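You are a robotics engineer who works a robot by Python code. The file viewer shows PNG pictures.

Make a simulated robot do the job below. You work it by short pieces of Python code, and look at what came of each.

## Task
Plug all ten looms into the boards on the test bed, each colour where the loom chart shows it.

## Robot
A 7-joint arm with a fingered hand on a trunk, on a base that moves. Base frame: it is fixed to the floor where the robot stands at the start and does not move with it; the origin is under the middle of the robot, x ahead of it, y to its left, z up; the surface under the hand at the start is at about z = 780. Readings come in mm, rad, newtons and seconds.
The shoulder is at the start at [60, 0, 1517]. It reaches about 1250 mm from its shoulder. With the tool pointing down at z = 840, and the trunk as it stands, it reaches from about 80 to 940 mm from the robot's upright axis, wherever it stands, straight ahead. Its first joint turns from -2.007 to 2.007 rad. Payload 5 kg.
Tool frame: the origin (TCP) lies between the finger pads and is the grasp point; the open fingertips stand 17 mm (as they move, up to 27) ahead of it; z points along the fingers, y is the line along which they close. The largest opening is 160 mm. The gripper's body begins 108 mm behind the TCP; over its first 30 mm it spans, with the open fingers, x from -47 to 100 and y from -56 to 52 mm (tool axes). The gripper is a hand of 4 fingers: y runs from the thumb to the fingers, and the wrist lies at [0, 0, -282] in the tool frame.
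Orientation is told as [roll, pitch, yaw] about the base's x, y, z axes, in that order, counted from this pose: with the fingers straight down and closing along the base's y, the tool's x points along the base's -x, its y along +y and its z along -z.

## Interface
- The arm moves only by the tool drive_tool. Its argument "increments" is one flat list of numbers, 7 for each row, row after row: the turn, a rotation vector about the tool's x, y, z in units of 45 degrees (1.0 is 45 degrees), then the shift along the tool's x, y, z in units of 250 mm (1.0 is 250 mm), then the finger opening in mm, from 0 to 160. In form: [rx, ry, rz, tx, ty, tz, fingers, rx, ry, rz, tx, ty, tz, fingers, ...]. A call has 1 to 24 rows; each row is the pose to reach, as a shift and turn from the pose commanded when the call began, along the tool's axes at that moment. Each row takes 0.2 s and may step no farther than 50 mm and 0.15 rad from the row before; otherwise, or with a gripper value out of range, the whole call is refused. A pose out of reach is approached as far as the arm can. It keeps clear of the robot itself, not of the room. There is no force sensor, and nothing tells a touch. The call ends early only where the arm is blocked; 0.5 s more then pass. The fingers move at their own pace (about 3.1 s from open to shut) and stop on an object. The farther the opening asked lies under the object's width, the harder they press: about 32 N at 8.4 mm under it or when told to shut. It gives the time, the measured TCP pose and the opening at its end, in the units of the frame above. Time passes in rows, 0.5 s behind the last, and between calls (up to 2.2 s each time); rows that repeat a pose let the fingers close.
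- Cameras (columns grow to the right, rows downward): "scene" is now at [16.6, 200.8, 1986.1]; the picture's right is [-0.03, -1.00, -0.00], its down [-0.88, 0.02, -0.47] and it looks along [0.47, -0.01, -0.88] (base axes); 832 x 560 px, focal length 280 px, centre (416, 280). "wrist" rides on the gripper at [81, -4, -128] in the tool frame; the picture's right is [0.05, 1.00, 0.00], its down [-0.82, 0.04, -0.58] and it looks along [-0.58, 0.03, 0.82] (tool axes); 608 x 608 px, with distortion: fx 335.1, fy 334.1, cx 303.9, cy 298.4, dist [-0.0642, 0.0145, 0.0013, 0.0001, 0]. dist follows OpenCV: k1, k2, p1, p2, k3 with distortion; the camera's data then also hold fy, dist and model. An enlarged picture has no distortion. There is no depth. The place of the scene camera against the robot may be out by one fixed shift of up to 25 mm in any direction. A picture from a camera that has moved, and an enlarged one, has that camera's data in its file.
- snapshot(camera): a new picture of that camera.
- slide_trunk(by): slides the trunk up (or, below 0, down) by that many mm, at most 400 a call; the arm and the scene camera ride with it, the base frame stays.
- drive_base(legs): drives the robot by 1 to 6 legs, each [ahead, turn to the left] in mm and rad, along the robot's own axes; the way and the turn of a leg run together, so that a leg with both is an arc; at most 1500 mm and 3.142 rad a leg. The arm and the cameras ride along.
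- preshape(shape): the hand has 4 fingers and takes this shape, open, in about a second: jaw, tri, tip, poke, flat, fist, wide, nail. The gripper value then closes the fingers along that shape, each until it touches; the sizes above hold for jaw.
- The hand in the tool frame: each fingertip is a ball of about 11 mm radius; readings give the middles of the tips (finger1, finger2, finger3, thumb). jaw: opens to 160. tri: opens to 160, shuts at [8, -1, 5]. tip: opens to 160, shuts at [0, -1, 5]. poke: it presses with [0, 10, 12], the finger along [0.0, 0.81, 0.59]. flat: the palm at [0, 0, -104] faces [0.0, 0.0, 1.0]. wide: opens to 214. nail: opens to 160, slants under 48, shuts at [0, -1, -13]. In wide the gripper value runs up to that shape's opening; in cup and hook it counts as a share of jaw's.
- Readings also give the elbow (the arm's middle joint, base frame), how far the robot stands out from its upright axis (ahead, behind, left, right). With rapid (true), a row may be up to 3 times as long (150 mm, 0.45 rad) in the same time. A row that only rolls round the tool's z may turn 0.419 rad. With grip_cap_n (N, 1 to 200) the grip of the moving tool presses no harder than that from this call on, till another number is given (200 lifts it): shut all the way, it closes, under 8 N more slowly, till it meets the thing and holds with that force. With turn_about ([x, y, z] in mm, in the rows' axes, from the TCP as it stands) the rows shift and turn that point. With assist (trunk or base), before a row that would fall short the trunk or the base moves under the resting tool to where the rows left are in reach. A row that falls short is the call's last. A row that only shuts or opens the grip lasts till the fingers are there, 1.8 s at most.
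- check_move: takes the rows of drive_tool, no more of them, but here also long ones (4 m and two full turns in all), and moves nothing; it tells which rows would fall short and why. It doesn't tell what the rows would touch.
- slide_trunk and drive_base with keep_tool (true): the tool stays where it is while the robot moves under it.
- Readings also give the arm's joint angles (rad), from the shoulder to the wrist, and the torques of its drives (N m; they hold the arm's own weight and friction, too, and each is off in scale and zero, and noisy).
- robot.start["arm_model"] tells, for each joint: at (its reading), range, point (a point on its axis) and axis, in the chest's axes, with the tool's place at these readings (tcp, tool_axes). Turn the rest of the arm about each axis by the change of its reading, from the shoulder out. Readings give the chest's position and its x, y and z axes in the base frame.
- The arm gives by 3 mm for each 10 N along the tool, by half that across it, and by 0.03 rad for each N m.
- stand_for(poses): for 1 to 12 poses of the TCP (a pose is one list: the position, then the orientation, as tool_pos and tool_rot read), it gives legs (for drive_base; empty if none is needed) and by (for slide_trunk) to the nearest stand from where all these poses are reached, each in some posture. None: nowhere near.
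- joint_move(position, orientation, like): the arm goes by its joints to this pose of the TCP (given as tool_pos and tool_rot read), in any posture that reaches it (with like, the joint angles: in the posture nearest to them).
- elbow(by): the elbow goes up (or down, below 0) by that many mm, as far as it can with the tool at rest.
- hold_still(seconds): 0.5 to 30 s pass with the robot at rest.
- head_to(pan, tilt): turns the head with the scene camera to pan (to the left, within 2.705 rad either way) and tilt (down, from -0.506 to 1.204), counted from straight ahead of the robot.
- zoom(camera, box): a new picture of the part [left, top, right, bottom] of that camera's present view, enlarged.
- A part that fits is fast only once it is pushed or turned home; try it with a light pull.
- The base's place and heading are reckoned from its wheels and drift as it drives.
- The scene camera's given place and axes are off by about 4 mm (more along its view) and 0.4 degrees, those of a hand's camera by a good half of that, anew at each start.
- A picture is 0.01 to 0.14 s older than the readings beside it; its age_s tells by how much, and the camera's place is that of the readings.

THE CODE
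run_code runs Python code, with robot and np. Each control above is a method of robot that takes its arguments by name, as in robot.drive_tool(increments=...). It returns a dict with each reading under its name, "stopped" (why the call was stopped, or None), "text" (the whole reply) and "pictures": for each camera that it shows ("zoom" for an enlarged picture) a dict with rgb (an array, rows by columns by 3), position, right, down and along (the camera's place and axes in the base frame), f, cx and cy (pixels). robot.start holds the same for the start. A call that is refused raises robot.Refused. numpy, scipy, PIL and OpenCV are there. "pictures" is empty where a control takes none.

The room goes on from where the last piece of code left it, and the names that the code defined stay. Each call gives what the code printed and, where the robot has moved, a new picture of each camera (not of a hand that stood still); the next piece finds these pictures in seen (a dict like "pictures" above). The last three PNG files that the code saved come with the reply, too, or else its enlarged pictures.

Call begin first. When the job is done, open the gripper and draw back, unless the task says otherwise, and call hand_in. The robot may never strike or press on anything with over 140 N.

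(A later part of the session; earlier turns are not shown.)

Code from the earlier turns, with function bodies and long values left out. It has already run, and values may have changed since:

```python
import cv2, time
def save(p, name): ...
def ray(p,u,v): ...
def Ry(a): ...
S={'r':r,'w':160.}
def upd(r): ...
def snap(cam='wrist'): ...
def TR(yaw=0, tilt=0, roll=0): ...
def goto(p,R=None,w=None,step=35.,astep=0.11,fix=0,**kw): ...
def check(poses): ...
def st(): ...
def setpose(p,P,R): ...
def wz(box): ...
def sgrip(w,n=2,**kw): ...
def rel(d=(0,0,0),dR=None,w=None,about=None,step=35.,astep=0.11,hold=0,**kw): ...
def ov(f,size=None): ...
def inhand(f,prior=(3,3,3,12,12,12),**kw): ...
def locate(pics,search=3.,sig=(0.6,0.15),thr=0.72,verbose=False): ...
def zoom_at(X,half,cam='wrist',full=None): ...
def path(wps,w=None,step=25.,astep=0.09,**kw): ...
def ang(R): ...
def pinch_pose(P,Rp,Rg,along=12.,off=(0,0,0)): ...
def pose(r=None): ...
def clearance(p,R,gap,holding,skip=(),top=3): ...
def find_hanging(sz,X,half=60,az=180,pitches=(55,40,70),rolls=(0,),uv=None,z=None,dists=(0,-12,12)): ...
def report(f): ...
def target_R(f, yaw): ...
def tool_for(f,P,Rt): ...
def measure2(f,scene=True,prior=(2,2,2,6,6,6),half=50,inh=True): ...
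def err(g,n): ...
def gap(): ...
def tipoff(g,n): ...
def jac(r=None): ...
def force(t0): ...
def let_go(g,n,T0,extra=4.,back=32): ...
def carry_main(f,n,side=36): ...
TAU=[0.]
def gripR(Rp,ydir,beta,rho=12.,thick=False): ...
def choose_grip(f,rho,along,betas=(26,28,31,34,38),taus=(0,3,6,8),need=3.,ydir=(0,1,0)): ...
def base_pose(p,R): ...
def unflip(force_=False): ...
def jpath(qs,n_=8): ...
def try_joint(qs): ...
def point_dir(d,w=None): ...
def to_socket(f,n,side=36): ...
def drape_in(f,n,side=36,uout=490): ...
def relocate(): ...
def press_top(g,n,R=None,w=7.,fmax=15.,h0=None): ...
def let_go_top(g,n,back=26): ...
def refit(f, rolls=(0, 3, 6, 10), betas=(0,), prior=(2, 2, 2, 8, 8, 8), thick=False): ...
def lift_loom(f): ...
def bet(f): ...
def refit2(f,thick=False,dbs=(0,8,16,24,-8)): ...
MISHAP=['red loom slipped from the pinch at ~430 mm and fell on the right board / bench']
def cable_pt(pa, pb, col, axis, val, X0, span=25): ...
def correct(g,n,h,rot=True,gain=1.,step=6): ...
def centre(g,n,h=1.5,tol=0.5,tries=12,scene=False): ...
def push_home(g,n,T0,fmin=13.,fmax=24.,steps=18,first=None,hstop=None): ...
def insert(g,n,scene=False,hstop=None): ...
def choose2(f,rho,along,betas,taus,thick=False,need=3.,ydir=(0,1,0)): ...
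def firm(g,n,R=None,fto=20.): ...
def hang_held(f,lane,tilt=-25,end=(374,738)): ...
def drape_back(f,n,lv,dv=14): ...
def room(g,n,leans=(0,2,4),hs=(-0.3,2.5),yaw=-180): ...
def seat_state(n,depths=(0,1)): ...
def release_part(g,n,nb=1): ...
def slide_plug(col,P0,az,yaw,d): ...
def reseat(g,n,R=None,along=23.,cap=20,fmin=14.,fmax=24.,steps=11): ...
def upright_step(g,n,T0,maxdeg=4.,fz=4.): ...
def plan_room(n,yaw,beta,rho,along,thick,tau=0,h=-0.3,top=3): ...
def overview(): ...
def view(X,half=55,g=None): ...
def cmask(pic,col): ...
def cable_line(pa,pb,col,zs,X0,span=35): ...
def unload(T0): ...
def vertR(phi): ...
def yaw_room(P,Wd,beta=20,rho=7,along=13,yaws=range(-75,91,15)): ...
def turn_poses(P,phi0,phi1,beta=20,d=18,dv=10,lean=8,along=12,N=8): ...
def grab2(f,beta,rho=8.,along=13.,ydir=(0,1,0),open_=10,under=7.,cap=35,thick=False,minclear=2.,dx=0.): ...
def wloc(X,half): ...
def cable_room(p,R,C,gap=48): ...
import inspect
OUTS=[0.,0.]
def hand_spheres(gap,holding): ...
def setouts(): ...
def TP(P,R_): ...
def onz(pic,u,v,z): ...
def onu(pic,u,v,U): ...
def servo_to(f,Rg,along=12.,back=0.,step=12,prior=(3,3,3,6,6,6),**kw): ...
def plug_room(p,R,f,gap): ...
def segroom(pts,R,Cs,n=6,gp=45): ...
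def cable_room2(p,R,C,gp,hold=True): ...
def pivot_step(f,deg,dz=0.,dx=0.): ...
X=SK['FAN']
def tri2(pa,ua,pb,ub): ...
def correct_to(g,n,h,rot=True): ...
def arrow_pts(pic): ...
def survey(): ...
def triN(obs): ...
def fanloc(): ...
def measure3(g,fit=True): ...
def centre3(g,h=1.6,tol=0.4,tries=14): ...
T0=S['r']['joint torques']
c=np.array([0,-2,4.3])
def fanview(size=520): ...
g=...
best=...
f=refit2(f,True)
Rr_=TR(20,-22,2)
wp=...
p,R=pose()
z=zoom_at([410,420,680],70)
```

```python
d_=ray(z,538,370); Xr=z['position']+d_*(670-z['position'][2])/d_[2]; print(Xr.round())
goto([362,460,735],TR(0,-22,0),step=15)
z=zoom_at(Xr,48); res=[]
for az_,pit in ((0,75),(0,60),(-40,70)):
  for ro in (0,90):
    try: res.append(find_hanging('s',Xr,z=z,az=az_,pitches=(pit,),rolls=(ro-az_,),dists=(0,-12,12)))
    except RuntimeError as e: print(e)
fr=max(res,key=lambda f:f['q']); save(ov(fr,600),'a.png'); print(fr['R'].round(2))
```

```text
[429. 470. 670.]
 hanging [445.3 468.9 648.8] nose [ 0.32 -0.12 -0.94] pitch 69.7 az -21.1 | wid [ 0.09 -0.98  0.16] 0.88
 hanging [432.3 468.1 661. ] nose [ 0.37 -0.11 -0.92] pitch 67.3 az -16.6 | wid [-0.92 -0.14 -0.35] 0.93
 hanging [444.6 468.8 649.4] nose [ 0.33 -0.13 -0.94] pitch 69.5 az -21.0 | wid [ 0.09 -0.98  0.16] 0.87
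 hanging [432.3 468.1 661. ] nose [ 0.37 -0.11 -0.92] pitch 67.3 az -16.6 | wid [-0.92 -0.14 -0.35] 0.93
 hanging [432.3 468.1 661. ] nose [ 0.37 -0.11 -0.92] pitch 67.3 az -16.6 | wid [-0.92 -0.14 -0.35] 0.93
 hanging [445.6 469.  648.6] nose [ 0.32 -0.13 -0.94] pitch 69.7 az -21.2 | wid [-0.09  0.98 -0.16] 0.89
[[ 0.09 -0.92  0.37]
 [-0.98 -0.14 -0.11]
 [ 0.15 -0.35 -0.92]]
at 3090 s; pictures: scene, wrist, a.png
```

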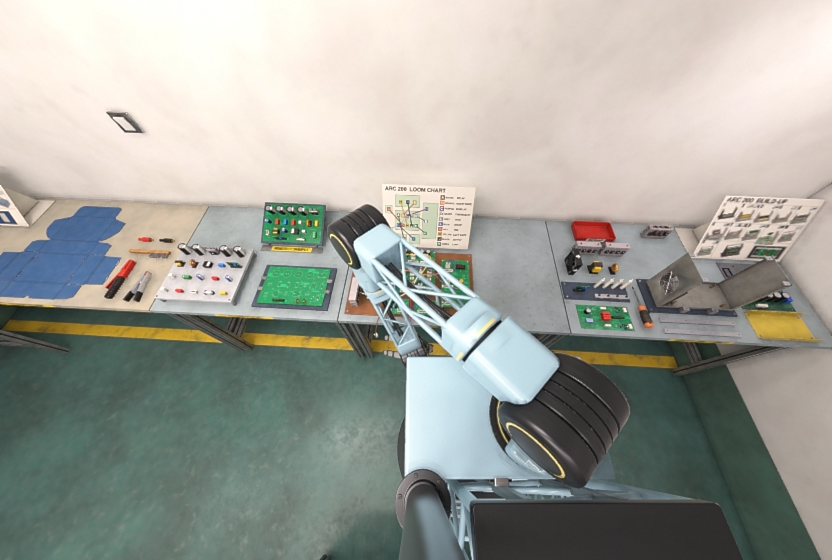

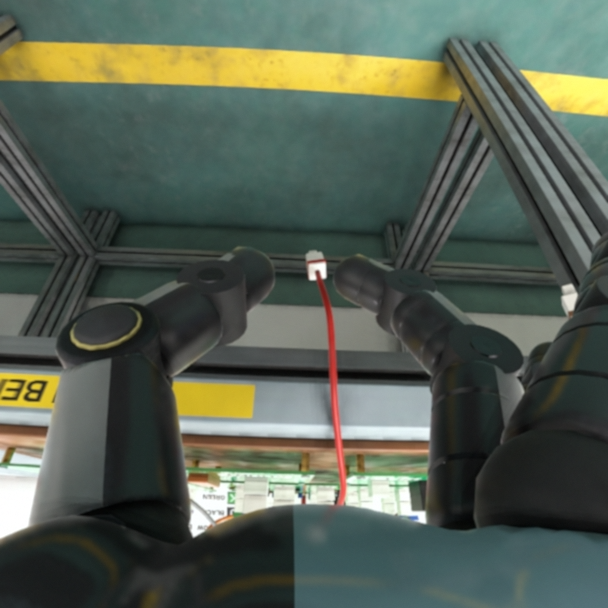

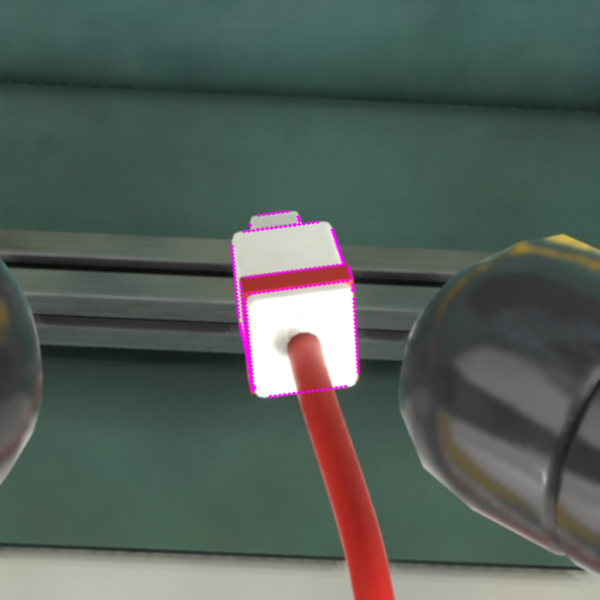

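```python
pa=wz([204,220,504,520]); rel([0,-40,0],step=12); pb=wz([204,220,504,520])
C=[]
for zz in (690,705,720,735,750,765,778,788):
    r_=cable_pt(pa,pb,'red',2,zz,[420,474,zz],span=40); print(zz,r_)
    if r_ is not None: C.append(r_[0])
redC=np.array(C)
OUTS[0]=OUTS[1]=0
for tau in (0,10):
  for beta in (4,8,12):
    for rho in (5,):
        TAU[0]=tau; Rg=gripR(fr['R'],(0,1,0),beta,rho,True); p_=pinch_pose(fr['P'],fr['R'],Rg,14)
        print(tau,beta,rho,'y',Rg[:,1].round(2),'z',Rg[:,2].round(2),[clearance(p_-Rg[:,2]*b,Rg,47,False,top=1)[0][0] for b in (0,22,45)],clearance(p_,Rg,29,True,top=1),cable_room(p_,Rg,redC,45),check([(p_-Rg[:,2]*45,Rg),(p_,Rg)])[:70].split('\n')[0])
TAU[0]=0; save(pb,'a.png')
```

```text
690 None
705 None
720 None
735 (array([414.4, 477.9, 735. ]), array([2.8, 0.9, 0. ]), 71)
750 (array([416.7, 477.9, 750. ]), array([7.7, 1.9, 0. ]), 362)
765 (array([426.7, 479.1, 765. ]), array([8.4, 2.1, 0. ]), 105)
778 (array([435.9, 480.9, 778. ]), array([7. , 2.2, 0. ]), 78)
788 (array([444.3, 483.2, 788. ]), array([7.8, 2.4, 0. ]), 102)
0 4 5 y [-0.12  0.99 -0.07] z [ 0.42 -0.01 -0.91] [18.8, 22.2, 25.2] [(16.1, 'bench', 'outer-30')] (19.1, 'box') every row is in reach
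0 8 5 y [-0.12  0.99 -0.07] z [ 0.49 -0.   -0.87] [24.0, 27.3, 30.3] [(20.5, 'beam', 'outer-30')] (25.9, 'box') every row is in reach
0 12 5 y [-0.12  0.99 -0.07] z [ 0.55  0.01 -0.84] [27.4, 32.3, 35.1] [(21.7, 'beam', 'outer-30')] (32.2, 'box') every row is in reach
10 4 5 y [-0.28  0.95 -0.13] z [ 0.41 -0.01 -0.91] [15.4, 16.2, 22.4] [(16.6, 'bench', 'thumb3')] (18.6, 'box') every row is in reach
10 8 5 y [-0.28  0.95 -0.13] z [ 0.47  0.02 -0.88] [19.5, 21.0, 27.3] [(20.8, 'bench', 'thumb3')] (25.1, 'box') every row is in reach
10 12 5 y [-0.28  0.95 -0.13] z [ 0.53  0.04 -0.85] [23.5, 25.7, 32.1] [(24.8, 'bench', 'thumb3')] (31.3, 'box') every row is in reach
at 3091 s; pictures: scene, wrist, a.png
```

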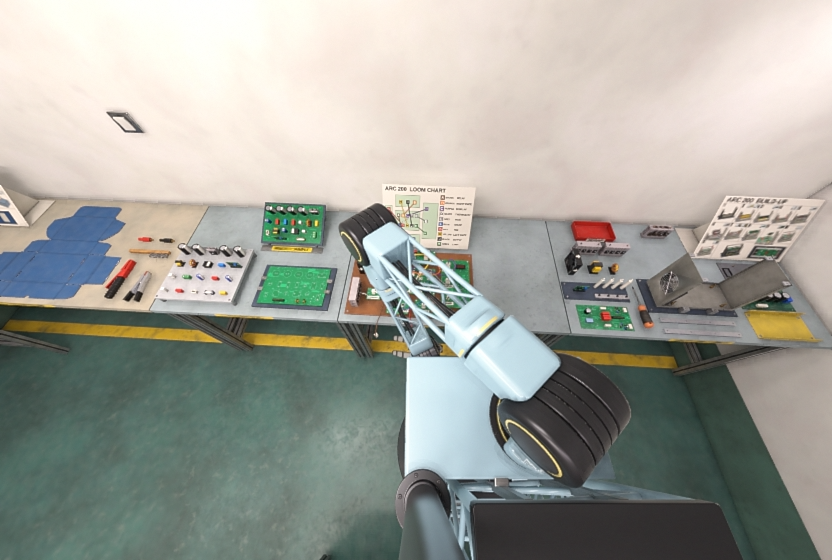

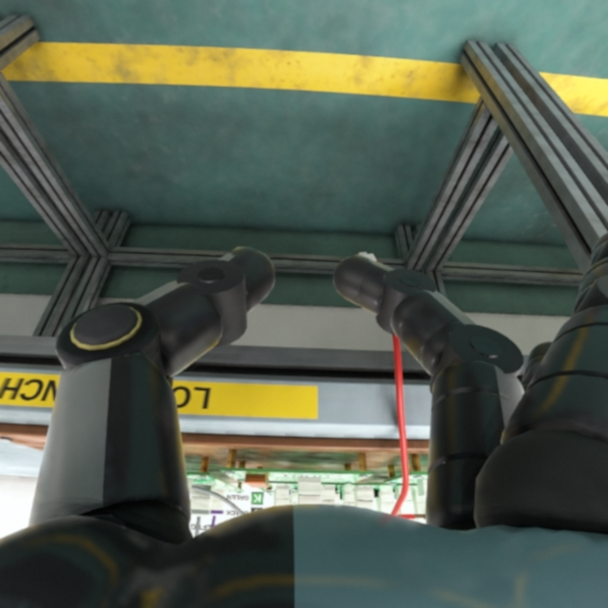

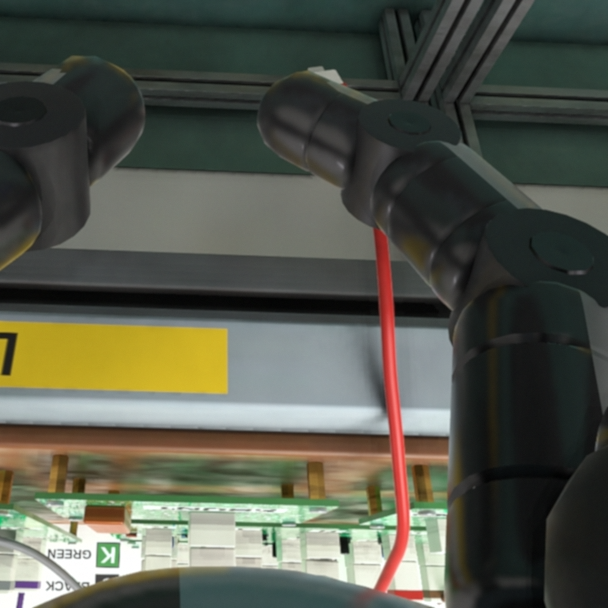

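```python
TAU[0]=0
f=grab2(fr,8,4,13,open_=10,under=4,cap=8,thick=True,minclear=3); print(S['r']['grip_width'])
save(ov(f,500),'a.png')
```

```text
clear [(24.1, 'bench', 'outer-30'), (26.0, 'beam', 'outer-30')]
  back 45 [432.1 469.1 661. ] 0.98
  back 22 [436.2 473.1 660.3] 0.9
  back 0 [434.2 470.1 661.3] 0.94
 before Pt [ 1.67 -2.79 17.28] nose_t [ 0.146 -0.081  0.986] wid_t [ 0.989 -0.015 -0.148] q 0.92
 in hand Pt [ 1.03 -1.49 15.98] nose_t [ 0.133 -0.043  0.99 ] wid_t [ 0.991  0.003 -0.133] q 1.00 | finger in plug [-13.7   0.4 -10.8] thumb [ 16.2   0.5 -11.4]
 beta 7.7 gap 29.9 [[29.8, 104.8, -0.4], [0.4, 12.7, 5.3], [-29.6, 103.5, 1.6], [0.2, -17.2, 4.1]]
10.6
at 3099 s; pictures: scene, wrist, a.png
```

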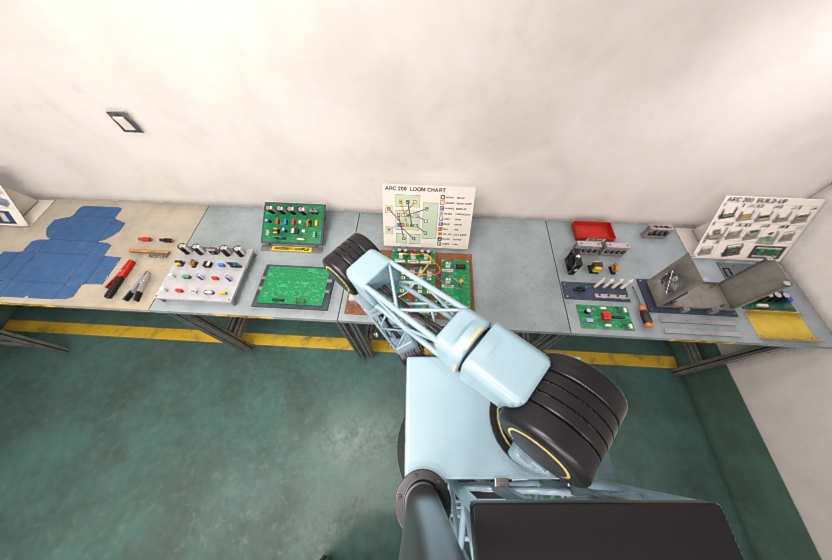

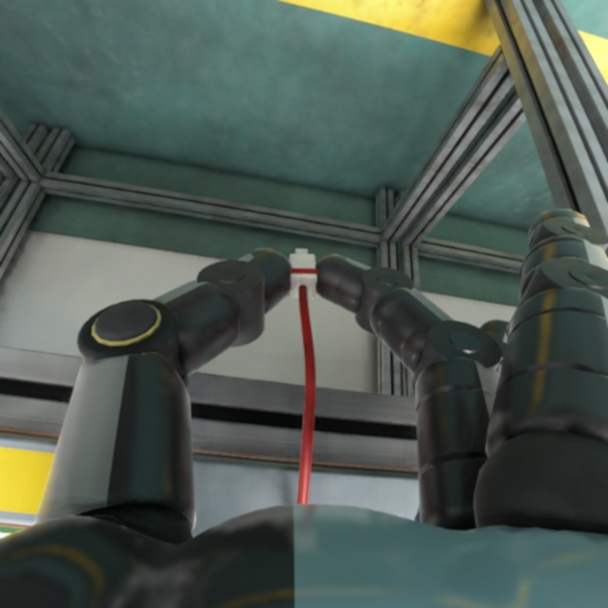

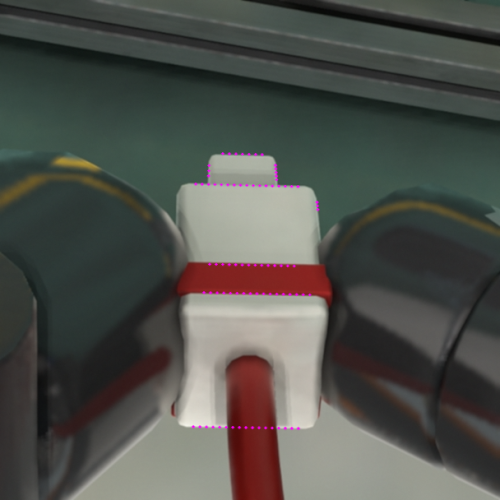

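```python
for cap in (13,17,21):
    sgrip(0,3,grip_cap_n=cap); f=refit2(f,True); print(cap,gap(),S['r']['grip_width'],bet(f)); report(f)
    if gap()<27.5: break
save(ov(f,500),'a.png')
```

```text
13 30.2 9.5 7.7
 in hand Pt [ 1.2  -1.5  15.72] nose_t [ 0.134 -0.052  0.99 ] wid_t [ 0.991  0.001 -0.134] q 1.00 | finger in plug [-14.    0.2 -10.7] thumb [ 16.3   0.4 -11. ]
17 28.0 9.5 7.6
 in hand Pt [ 1.27 -1.53 15.43] nose_t [ 0.133 -0.054  0.99 ] wid_t [ 0.991  0.002 -0.133] q 1.00 | finger in plug [-13.9   0.1 -10.5] thumb [ 14.2   0.2 -10.8]
21 28.0 9.4 7.7
 in hand Pt [ 1.28 -1.61 15.32] nose_t [ 0.133 -0.056  0.989] wid_t [ 0.991  0.005 -0.133] q 1.00 | finger in plug [-13.9   0.1 -10.4] thumb [ 14.1   0.2 -10.7]
at 3101 s; pictures: scene, wrist, a.png
```

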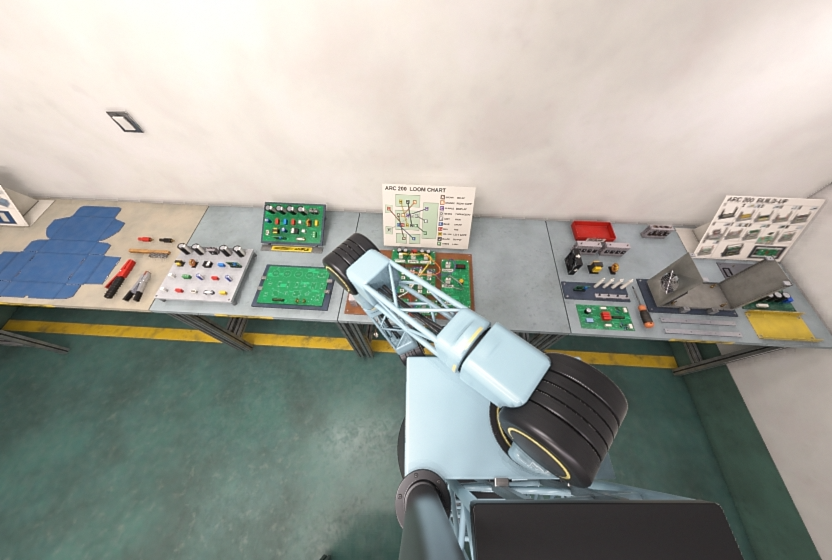

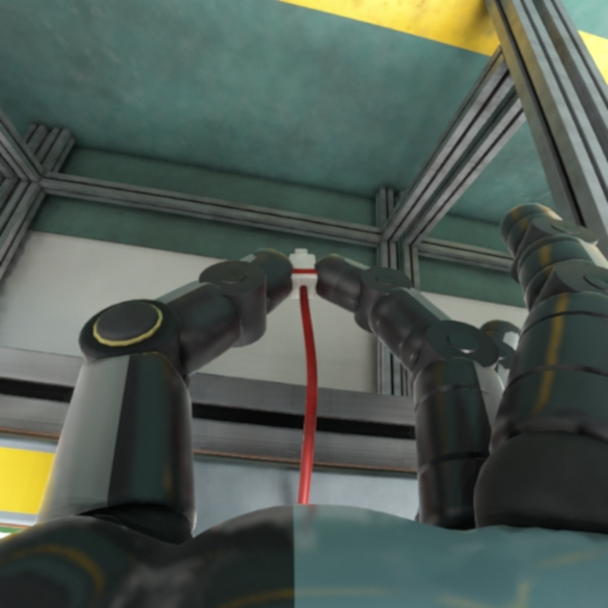

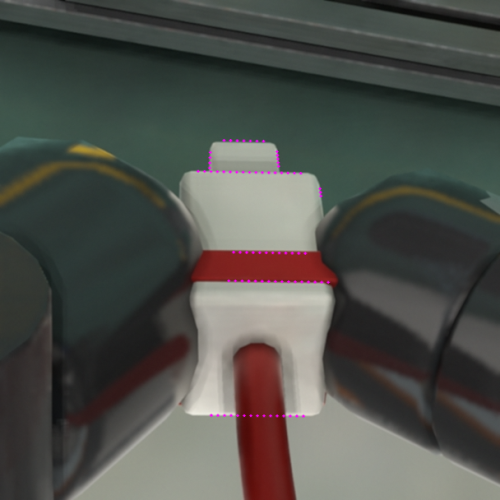

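```python
p,R=pose(); setouts()
wp=[(p+[-28,0,22],R),(np.array([382,472,770.]),TR(4,-24,2)),(np.array([388,495,855.]),TR(0,-20,3)),(np.array([400,590,885.]),TR(-10,-18,3)),(np.array([460,640,945.]),TR(-35,-15,3))]
print([clearance(q,R_,gap(),True,top=1)[0] for q,R_ in wp])
r=path(wp,step=14); f=refit2(f,True); report(f); print(bet(f),gap(),S['r']['grip_width']); st()
save(snap('wrist'),'b.png'); view([540,570,860],55)
```

```text
[(38.3, 'bench', 'outer-30'), (30.7, 'bench', 'outer-30'), (77.1, 'bench', 'thumb'), (65.7, 'sink', 'outer-30'), (66.0, 'sink', 'outer+30')]
 in hand Pt [ 0.99 -1.74 15.89] nose_t [ 0.142 -0.059  0.988] wid_t [ 0.99   0.012 -0.141] q 0.95 | finger in plug [-14.    0.6 -11. ] thumb [ 14.1   0.6 -11.2]
8.2 28.0 9.5
t 3108.3 p [460.9 642.2 946.4] z [ 0.242 -0.114 -0.964] y [0.576 0.816 0.048] w 9.5 q [-1.321, 1.161, -0.532, 1.957, 1.194, 0.23, -0.986] trunk 178.0
at 3108 s; pictures: scene, wrist, b.png, a.png
```

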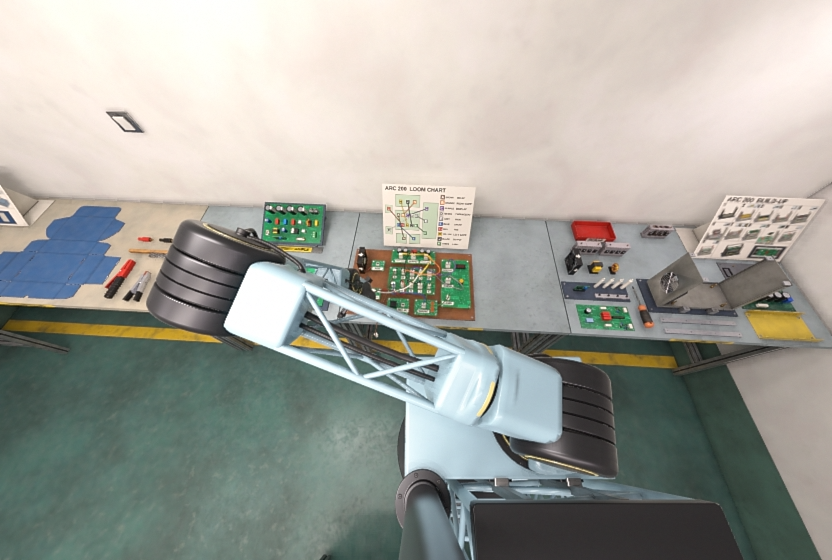

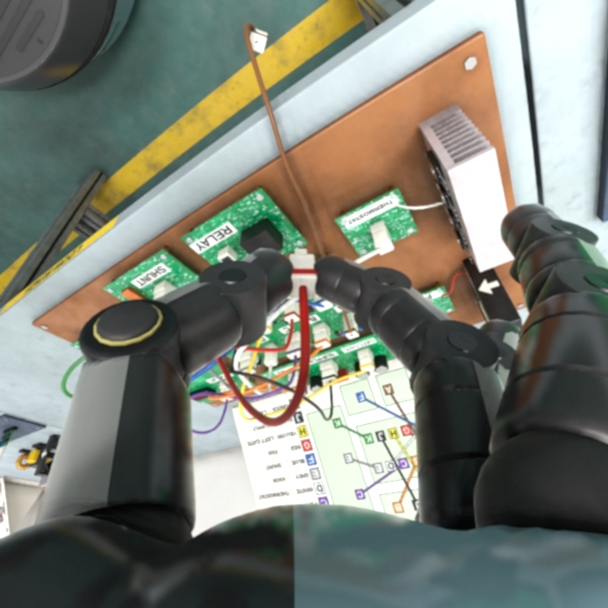

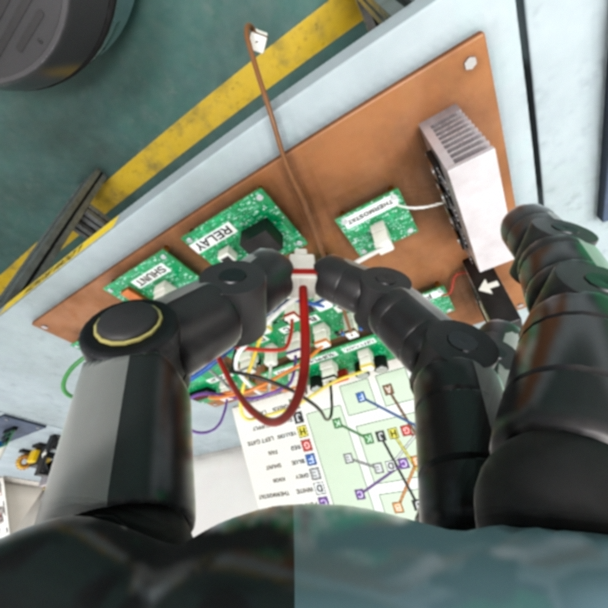

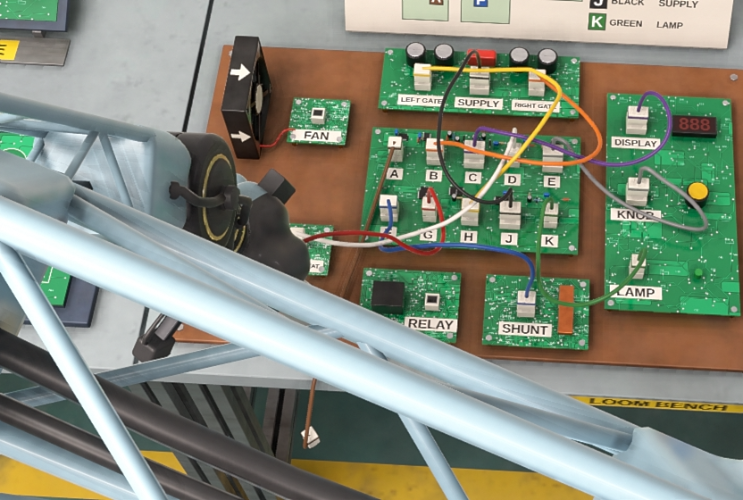

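```python
print(S['r']['elbow']); Rt,Rp=target_R(f,-90)
wp=[(np.array([545,665,970.]),TR(-65,-12,3)),(tool_for(f,[610,655,940],Rt),Rt),(tool_for(f,[660,652,915],Rt),Rt),(tool_for(f,X+[-6,-2,62],Rt),Rt)]
t=check(wp+[(tool_for(f,X+[0,0,-3],Rt),Rt)]); print(t); print(clearance(tool_for(f,X+[0,0,-0.3],Rt),Rt,gap(),True,skip=('sFAN','pFAN')))
if t.startswith('every'):
    r=path(wp,step=12); st(); print(S['r']['elbow'])
    g=measure2(f,False); print(err(g,'FAN'),g['Pt'].round(2),bet(g),S['r']['grip_width'])
    view([680,620,860],45,g)
```

```text
[278.6, 645.2, 1622.0]
every row is in reach
fingertips at the last pose, as now bent (base frame): [[921.0, 543.0, 822.0], [836.0, 525.0, 821.0], [920.0, 483.0, 834.0], [808.0, 530.0, 821.0]]
[(10.5, 'fanb', 'thumb'), (13.2, 'fan', 'outer+30'), (22.3, 'bed', 'thumb')]
t 3114.4 p [714.3 658.4 890. ] z [ 0.056 -0.137 -0.989] y [0.998 0.017 0.054] w 9.5 q [-1.031, 1.559, -0.89, 1.189, 1.089, 0.904, 0.098] trunk 190.0
[419.3, 587.1, 1424.4]
tip off [-8.31 -1.57 52.37] lean(u,v) -0.1 0.6 yaw 0.3 q 1.00 loc (63, np.float64(0.14)) [ 1.22 -1.72 15.77] 8.5 9.5
at 3116 s; pictures: scene, wrist, a.png
```

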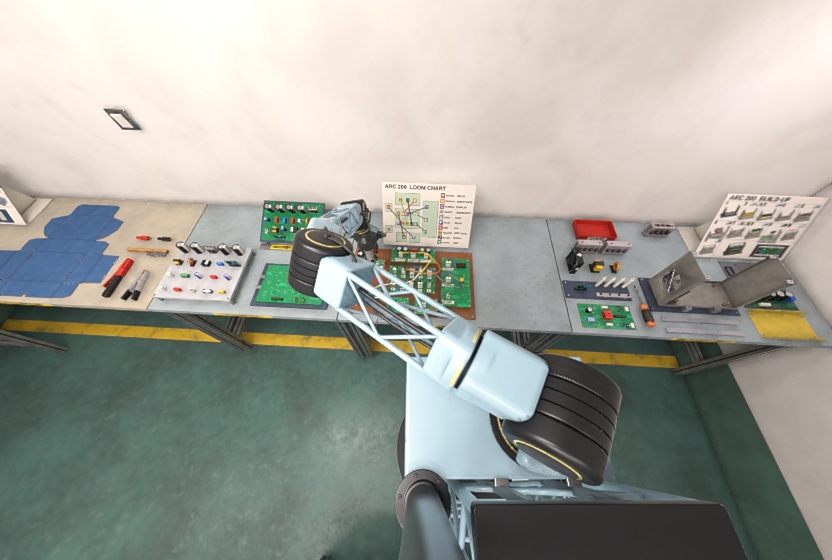

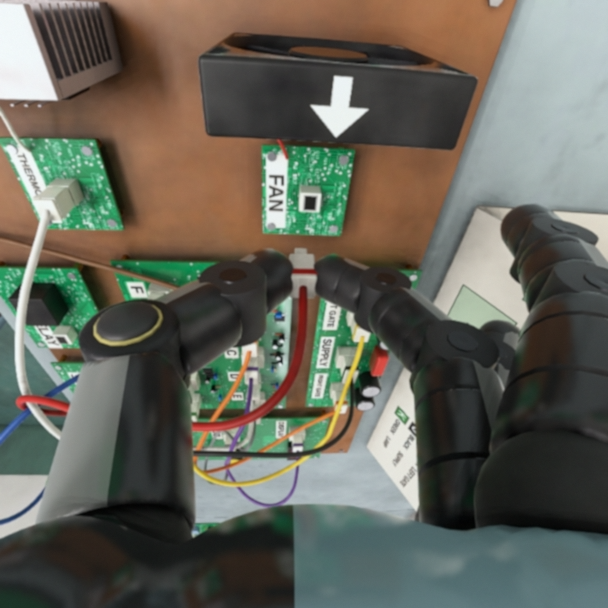

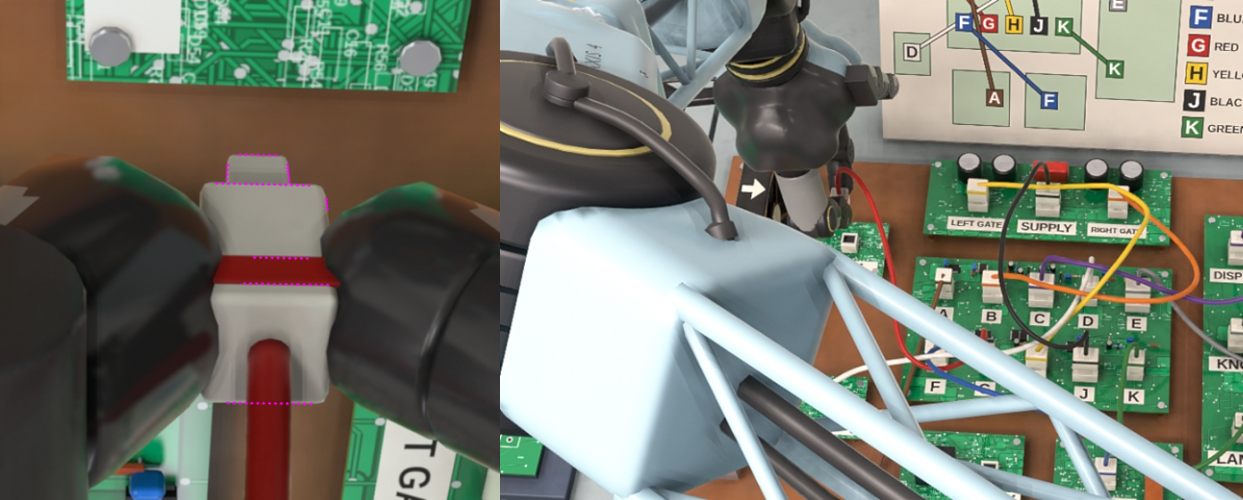

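```python
locate_board=locate
def locate_fan(pics,**kw):
    if 'sig' in kw: return locate_board(pics,**kw)
    try: return fanloc()[0]
    except RuntimeError as e: print('   (no arrow)'); return locate_board(pics,**kw)
locate=locate_fan
correct(g,'FAN',25,step=8); g=measure2(g,False); print(err(g,'FAN'))
g=centre(g,'FAN',tol=0.4); print(g['Pt'].round(2),bet(g))
save(ov(g,600),'a.png')
```

```text
tip off [ 1.6  -1.03 25.77] lean(u,v) -2.6 1.1 yaw -1.7 q 0.91 loc (209, np.float64(0.09))
   tip off [-0.12 -0.02  1.44] lean(u,v) 0.3 0.9 yaw 0.1 q 1.00 loc (182, np.float64(0.07))
[ 1.86 -1.75 15.3 ] 10.1
at 3132 s; pictures: scene, wrist, a.png
```

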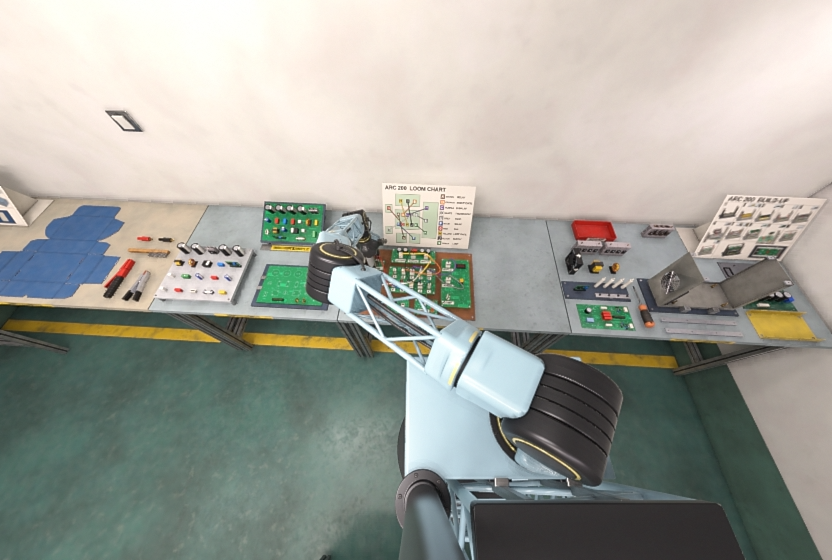

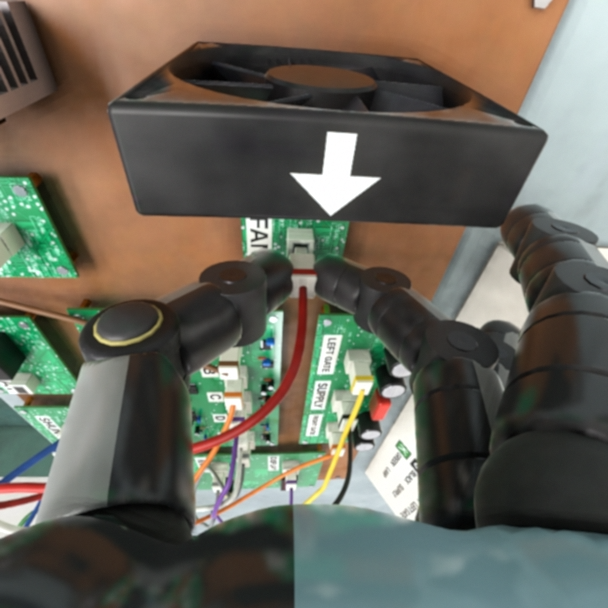

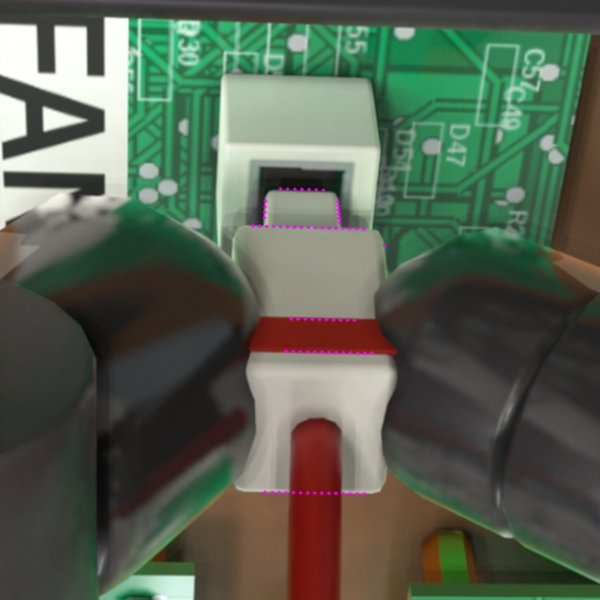

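```python
src=inspect.getsource(push_home).replace("np.array([0.6,0.3])","(np.array([0.6,0.3]) if abs(pose()[1][1,1])>0.7 else np.array([0.3,0.6]))"); 
import linecache
def redefine(src,name):
    fn='<redef %s %d>'%(name,len(linecache.cache)); linecache.cache[fn]=(len(src),None,src.splitlines(True),fn); exec(compile(src,fn,'exec'),globals())
redefine(src,'push_home')
T0=S['r']['joint torques']; d=tipoff(g,'FAN')
g,ok=push_home(g,'FAN',T0,first=-0.6*d[:2],fmax=20); g['T0']=T0; print(ok,S['r']['grip_width'])
save(ov(g,600),'a.png')
```

```text
h 6.88 lean 0.4 3.9 q 1.00 Pt [ 1.9 -1.7 16.2] gap 26.8 F [-0.7  0.8  1.4] (16.4, 'fan', 'outer+30')
   h 5.24 lean 1.5 1.7 q 1.00 Pt [ 1.3 -1.3 16.2] gap 27.7 F [ 1.6 -0.2  4.4] (14.4, 'fan', 'outer+30')
   h 4.06 lean -0.2 0.9 q 1.00 Pt [ 1.1 -1.5 16. ] gap 26.9 F [-0.4 -0.5  7.1] (13.7, 'fan', 'outer+30')
   h 3.34 lean -0.2 -1.2 q 0.92 Pt [ 0.5 -1.6 16.1] gap 26.9 F [-0.7 -1.   7.6] (13.0, 'fan', 'outer+30')
   h 0.39 lean -0.4 -0.0 q 0.92 Pt [ 0.9 -1.7 15.8] gap 26.9 F [-1.6 -1.   8. ] (11.0, 'fanb', 'thumb')
   h -0.42 lean -0.2 0.6 q 0.83 Pt [ 1.1 -1.6 15.4] gap 26.9 F [-1.8 -0.5 10.4] (9.8, 'fanb', 'thumb')
   h -0.39 lean -0.4 0.5 q 0.77 Pt [ 1.1 -1.5 15.1] gap 28.1 F [-2.1 -0.3 14.4] (9.5, 'fanb', 'thumb')
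True 9.9
at 3138 s; pictures: scene, wrist, a.png
```

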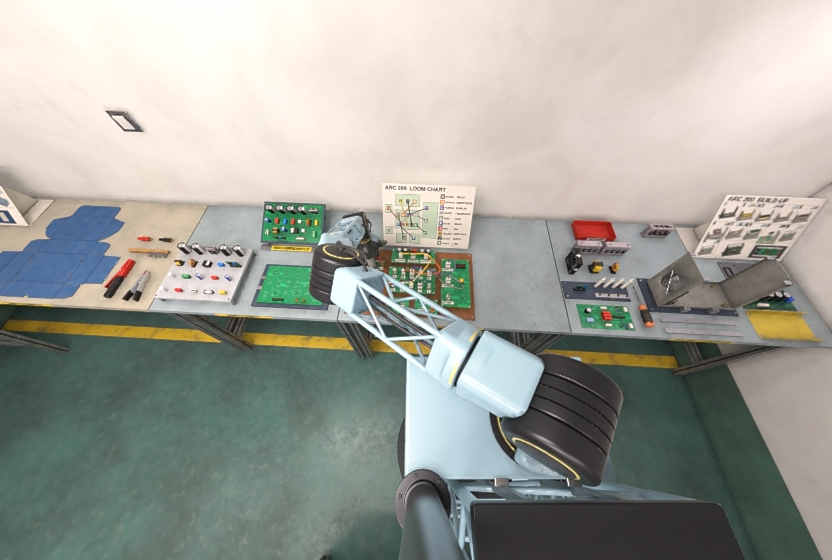

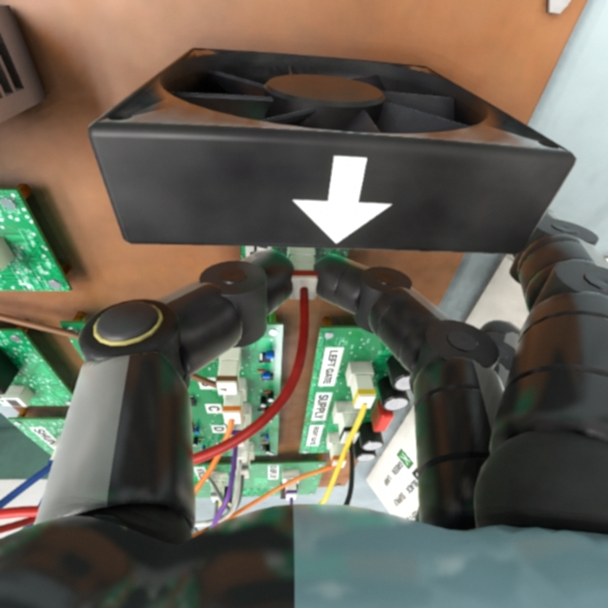

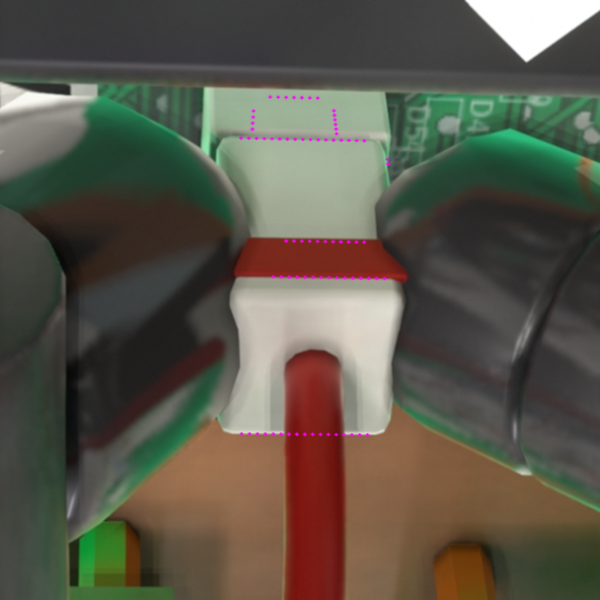

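```python
print(clearance(g['tp'],g['tR'],40,False,skip=('sFAN','pFAN')))
g=let_go(g,'FAN',T0,extra=4,back=24); print(force(T0).round(1))
save(wz([154,120,454,420]),'b.png'); view([690,630,860],35)
```

```text
[(9.1, 'fanb', 'thumb'), (20.2, 'fan', 'outer+30'), (20.9, 'bed', 'thumb')]
   open gap 39.5 off-centre 0.2 h -0.71
   FAN final: h -1.32 lean 0.6 2.5 q 0.93
[ 0.2 -0.1 -0.9]
at 3142 s; pictures: scene, wrist, b.png, a.png
```

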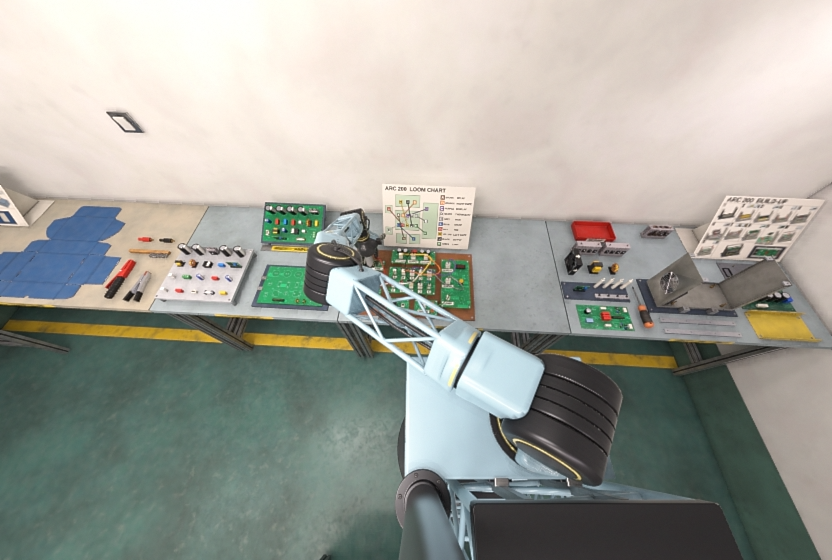

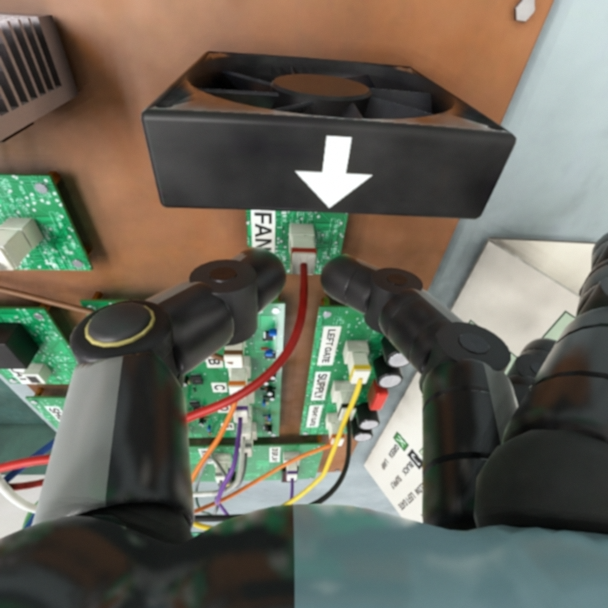

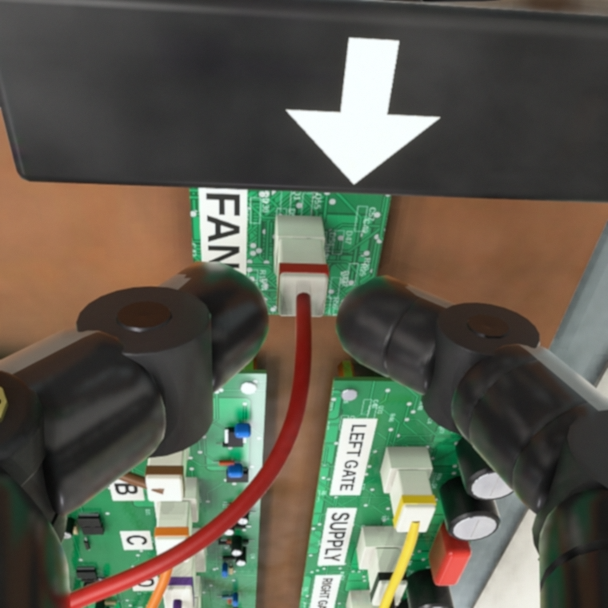

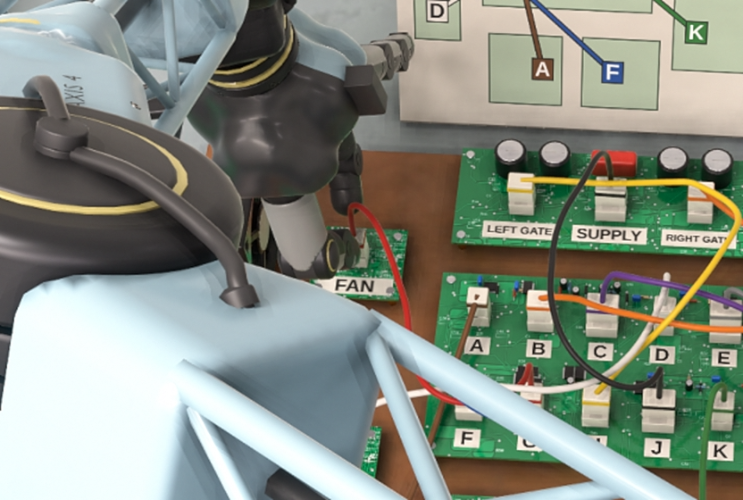

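```python
rel([0,12,35],step=8); print(force(T0).round(1)); s_=seat_state('FAN'); locate=locate_board
save(wz([154,60,454,360]),'b.png')
rel([0,10,90],step=20); upd(robot.elbow(by=300))
r=path([((600,600,1060),TR(-70,-12,0)),((500,380,1060),TR(-40,-12,0)),((480,120,1000),TR(-20,-10,0))],step=35,astep=0.12); st()
z=overview()
```

```text
[-0.2 -0.3 -0.9]
   FAN h -1.31 lean 0.5 2.3 q 0.89
t 3153.0 p [ 477.4  118.2 1000.9] z [ 0.168 -0.055 -0.984] y [0.344 0.939 0.006] w 16.0 q [0.262, 0.997, -0.035, 2.361, -0.03, -0.393, -1.41] trunk 134.0
at 3153 s; pictures: scene, wrist, b.png, a.png
```

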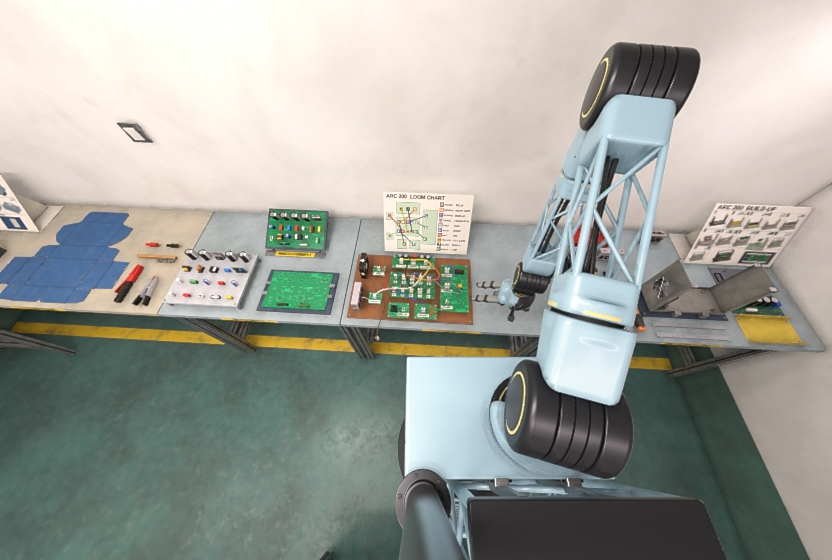

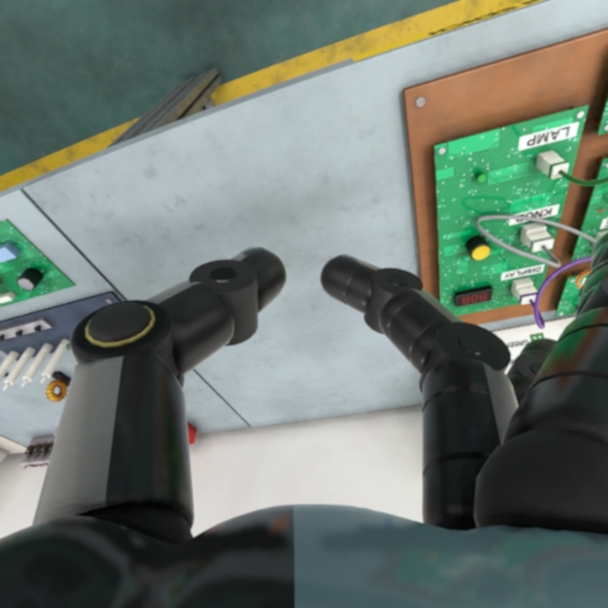

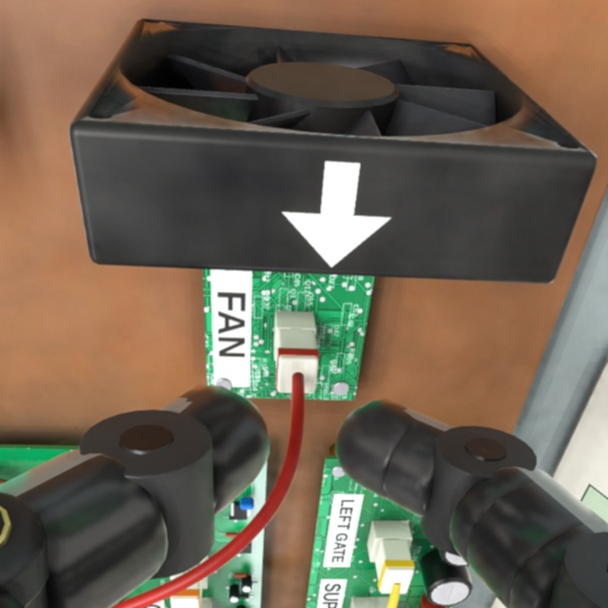

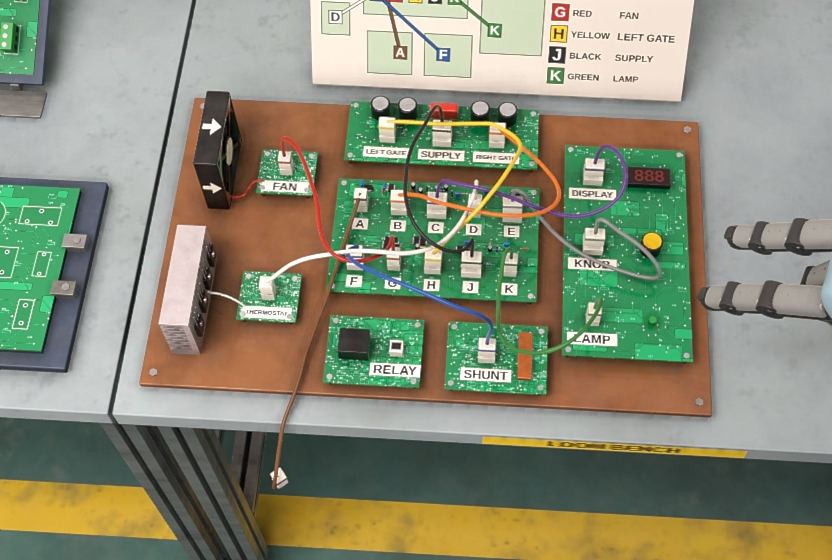

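```python
zs=zoom_at([540,500,880],40,'scene'); L2=locate([zs],search=4,sig=(1.0,0.1),thr=0.62); print(L2['n'],L2['x'].round(2)); zs=setpose(zs,L2['P'],L2['R'])
upd(robot.elbow(by=300)); S['w']=22.
r=path([((420,300,1000),TR(0,-20,0)),((400,440,985),TR(0,-32,0))],step=35); st()
w=wloc([540,500,880],150); save(w,'b.png')
blueL=[]
for vv in (436,445,460,480,500,520,540,555,568):
    r_=cable_pt(zs,w,'blue',1,vv,[550,vv,900],span=70); print(vv,r_)
    if r_ is not None: blueL.append(r_[0])
save(zs,'a.png')
```

```text
132 [ 0.49  0.03 -0.56  0.01 -0.03 -0.  ]
t 3156.1 p [399.9 441.3 981.8] z [ 0.524 -0.001 -0.851] y [ 0.     1.    -0.001] w 21.2 q [-0.476, 1.227, 0.234, 2.457, 0.567, -1.115, -1.415] trunk 134.0
436 None
445 (array([502.4, 445. , 927.6]), array([1.6, 0. , 1.3]), 83)
460 (array([548.8, 460. , 915.1]), array([49.7,  0. , 29.3]), 240)
480 None
500 (array([483.4, 500. , 854.2]), array([0.8, 0. , 1.4]), 37)
520 None
540 None
555 (array([551.5, 555. , 862.5]), array([0.6, 0. , 1.1]), 14)
568 (array([595. , 568. , 834.4]), array([1.4, 0. , 1.2]), 61)
at 3156 s; pictures: scene, wrist, b.png, a.png
```

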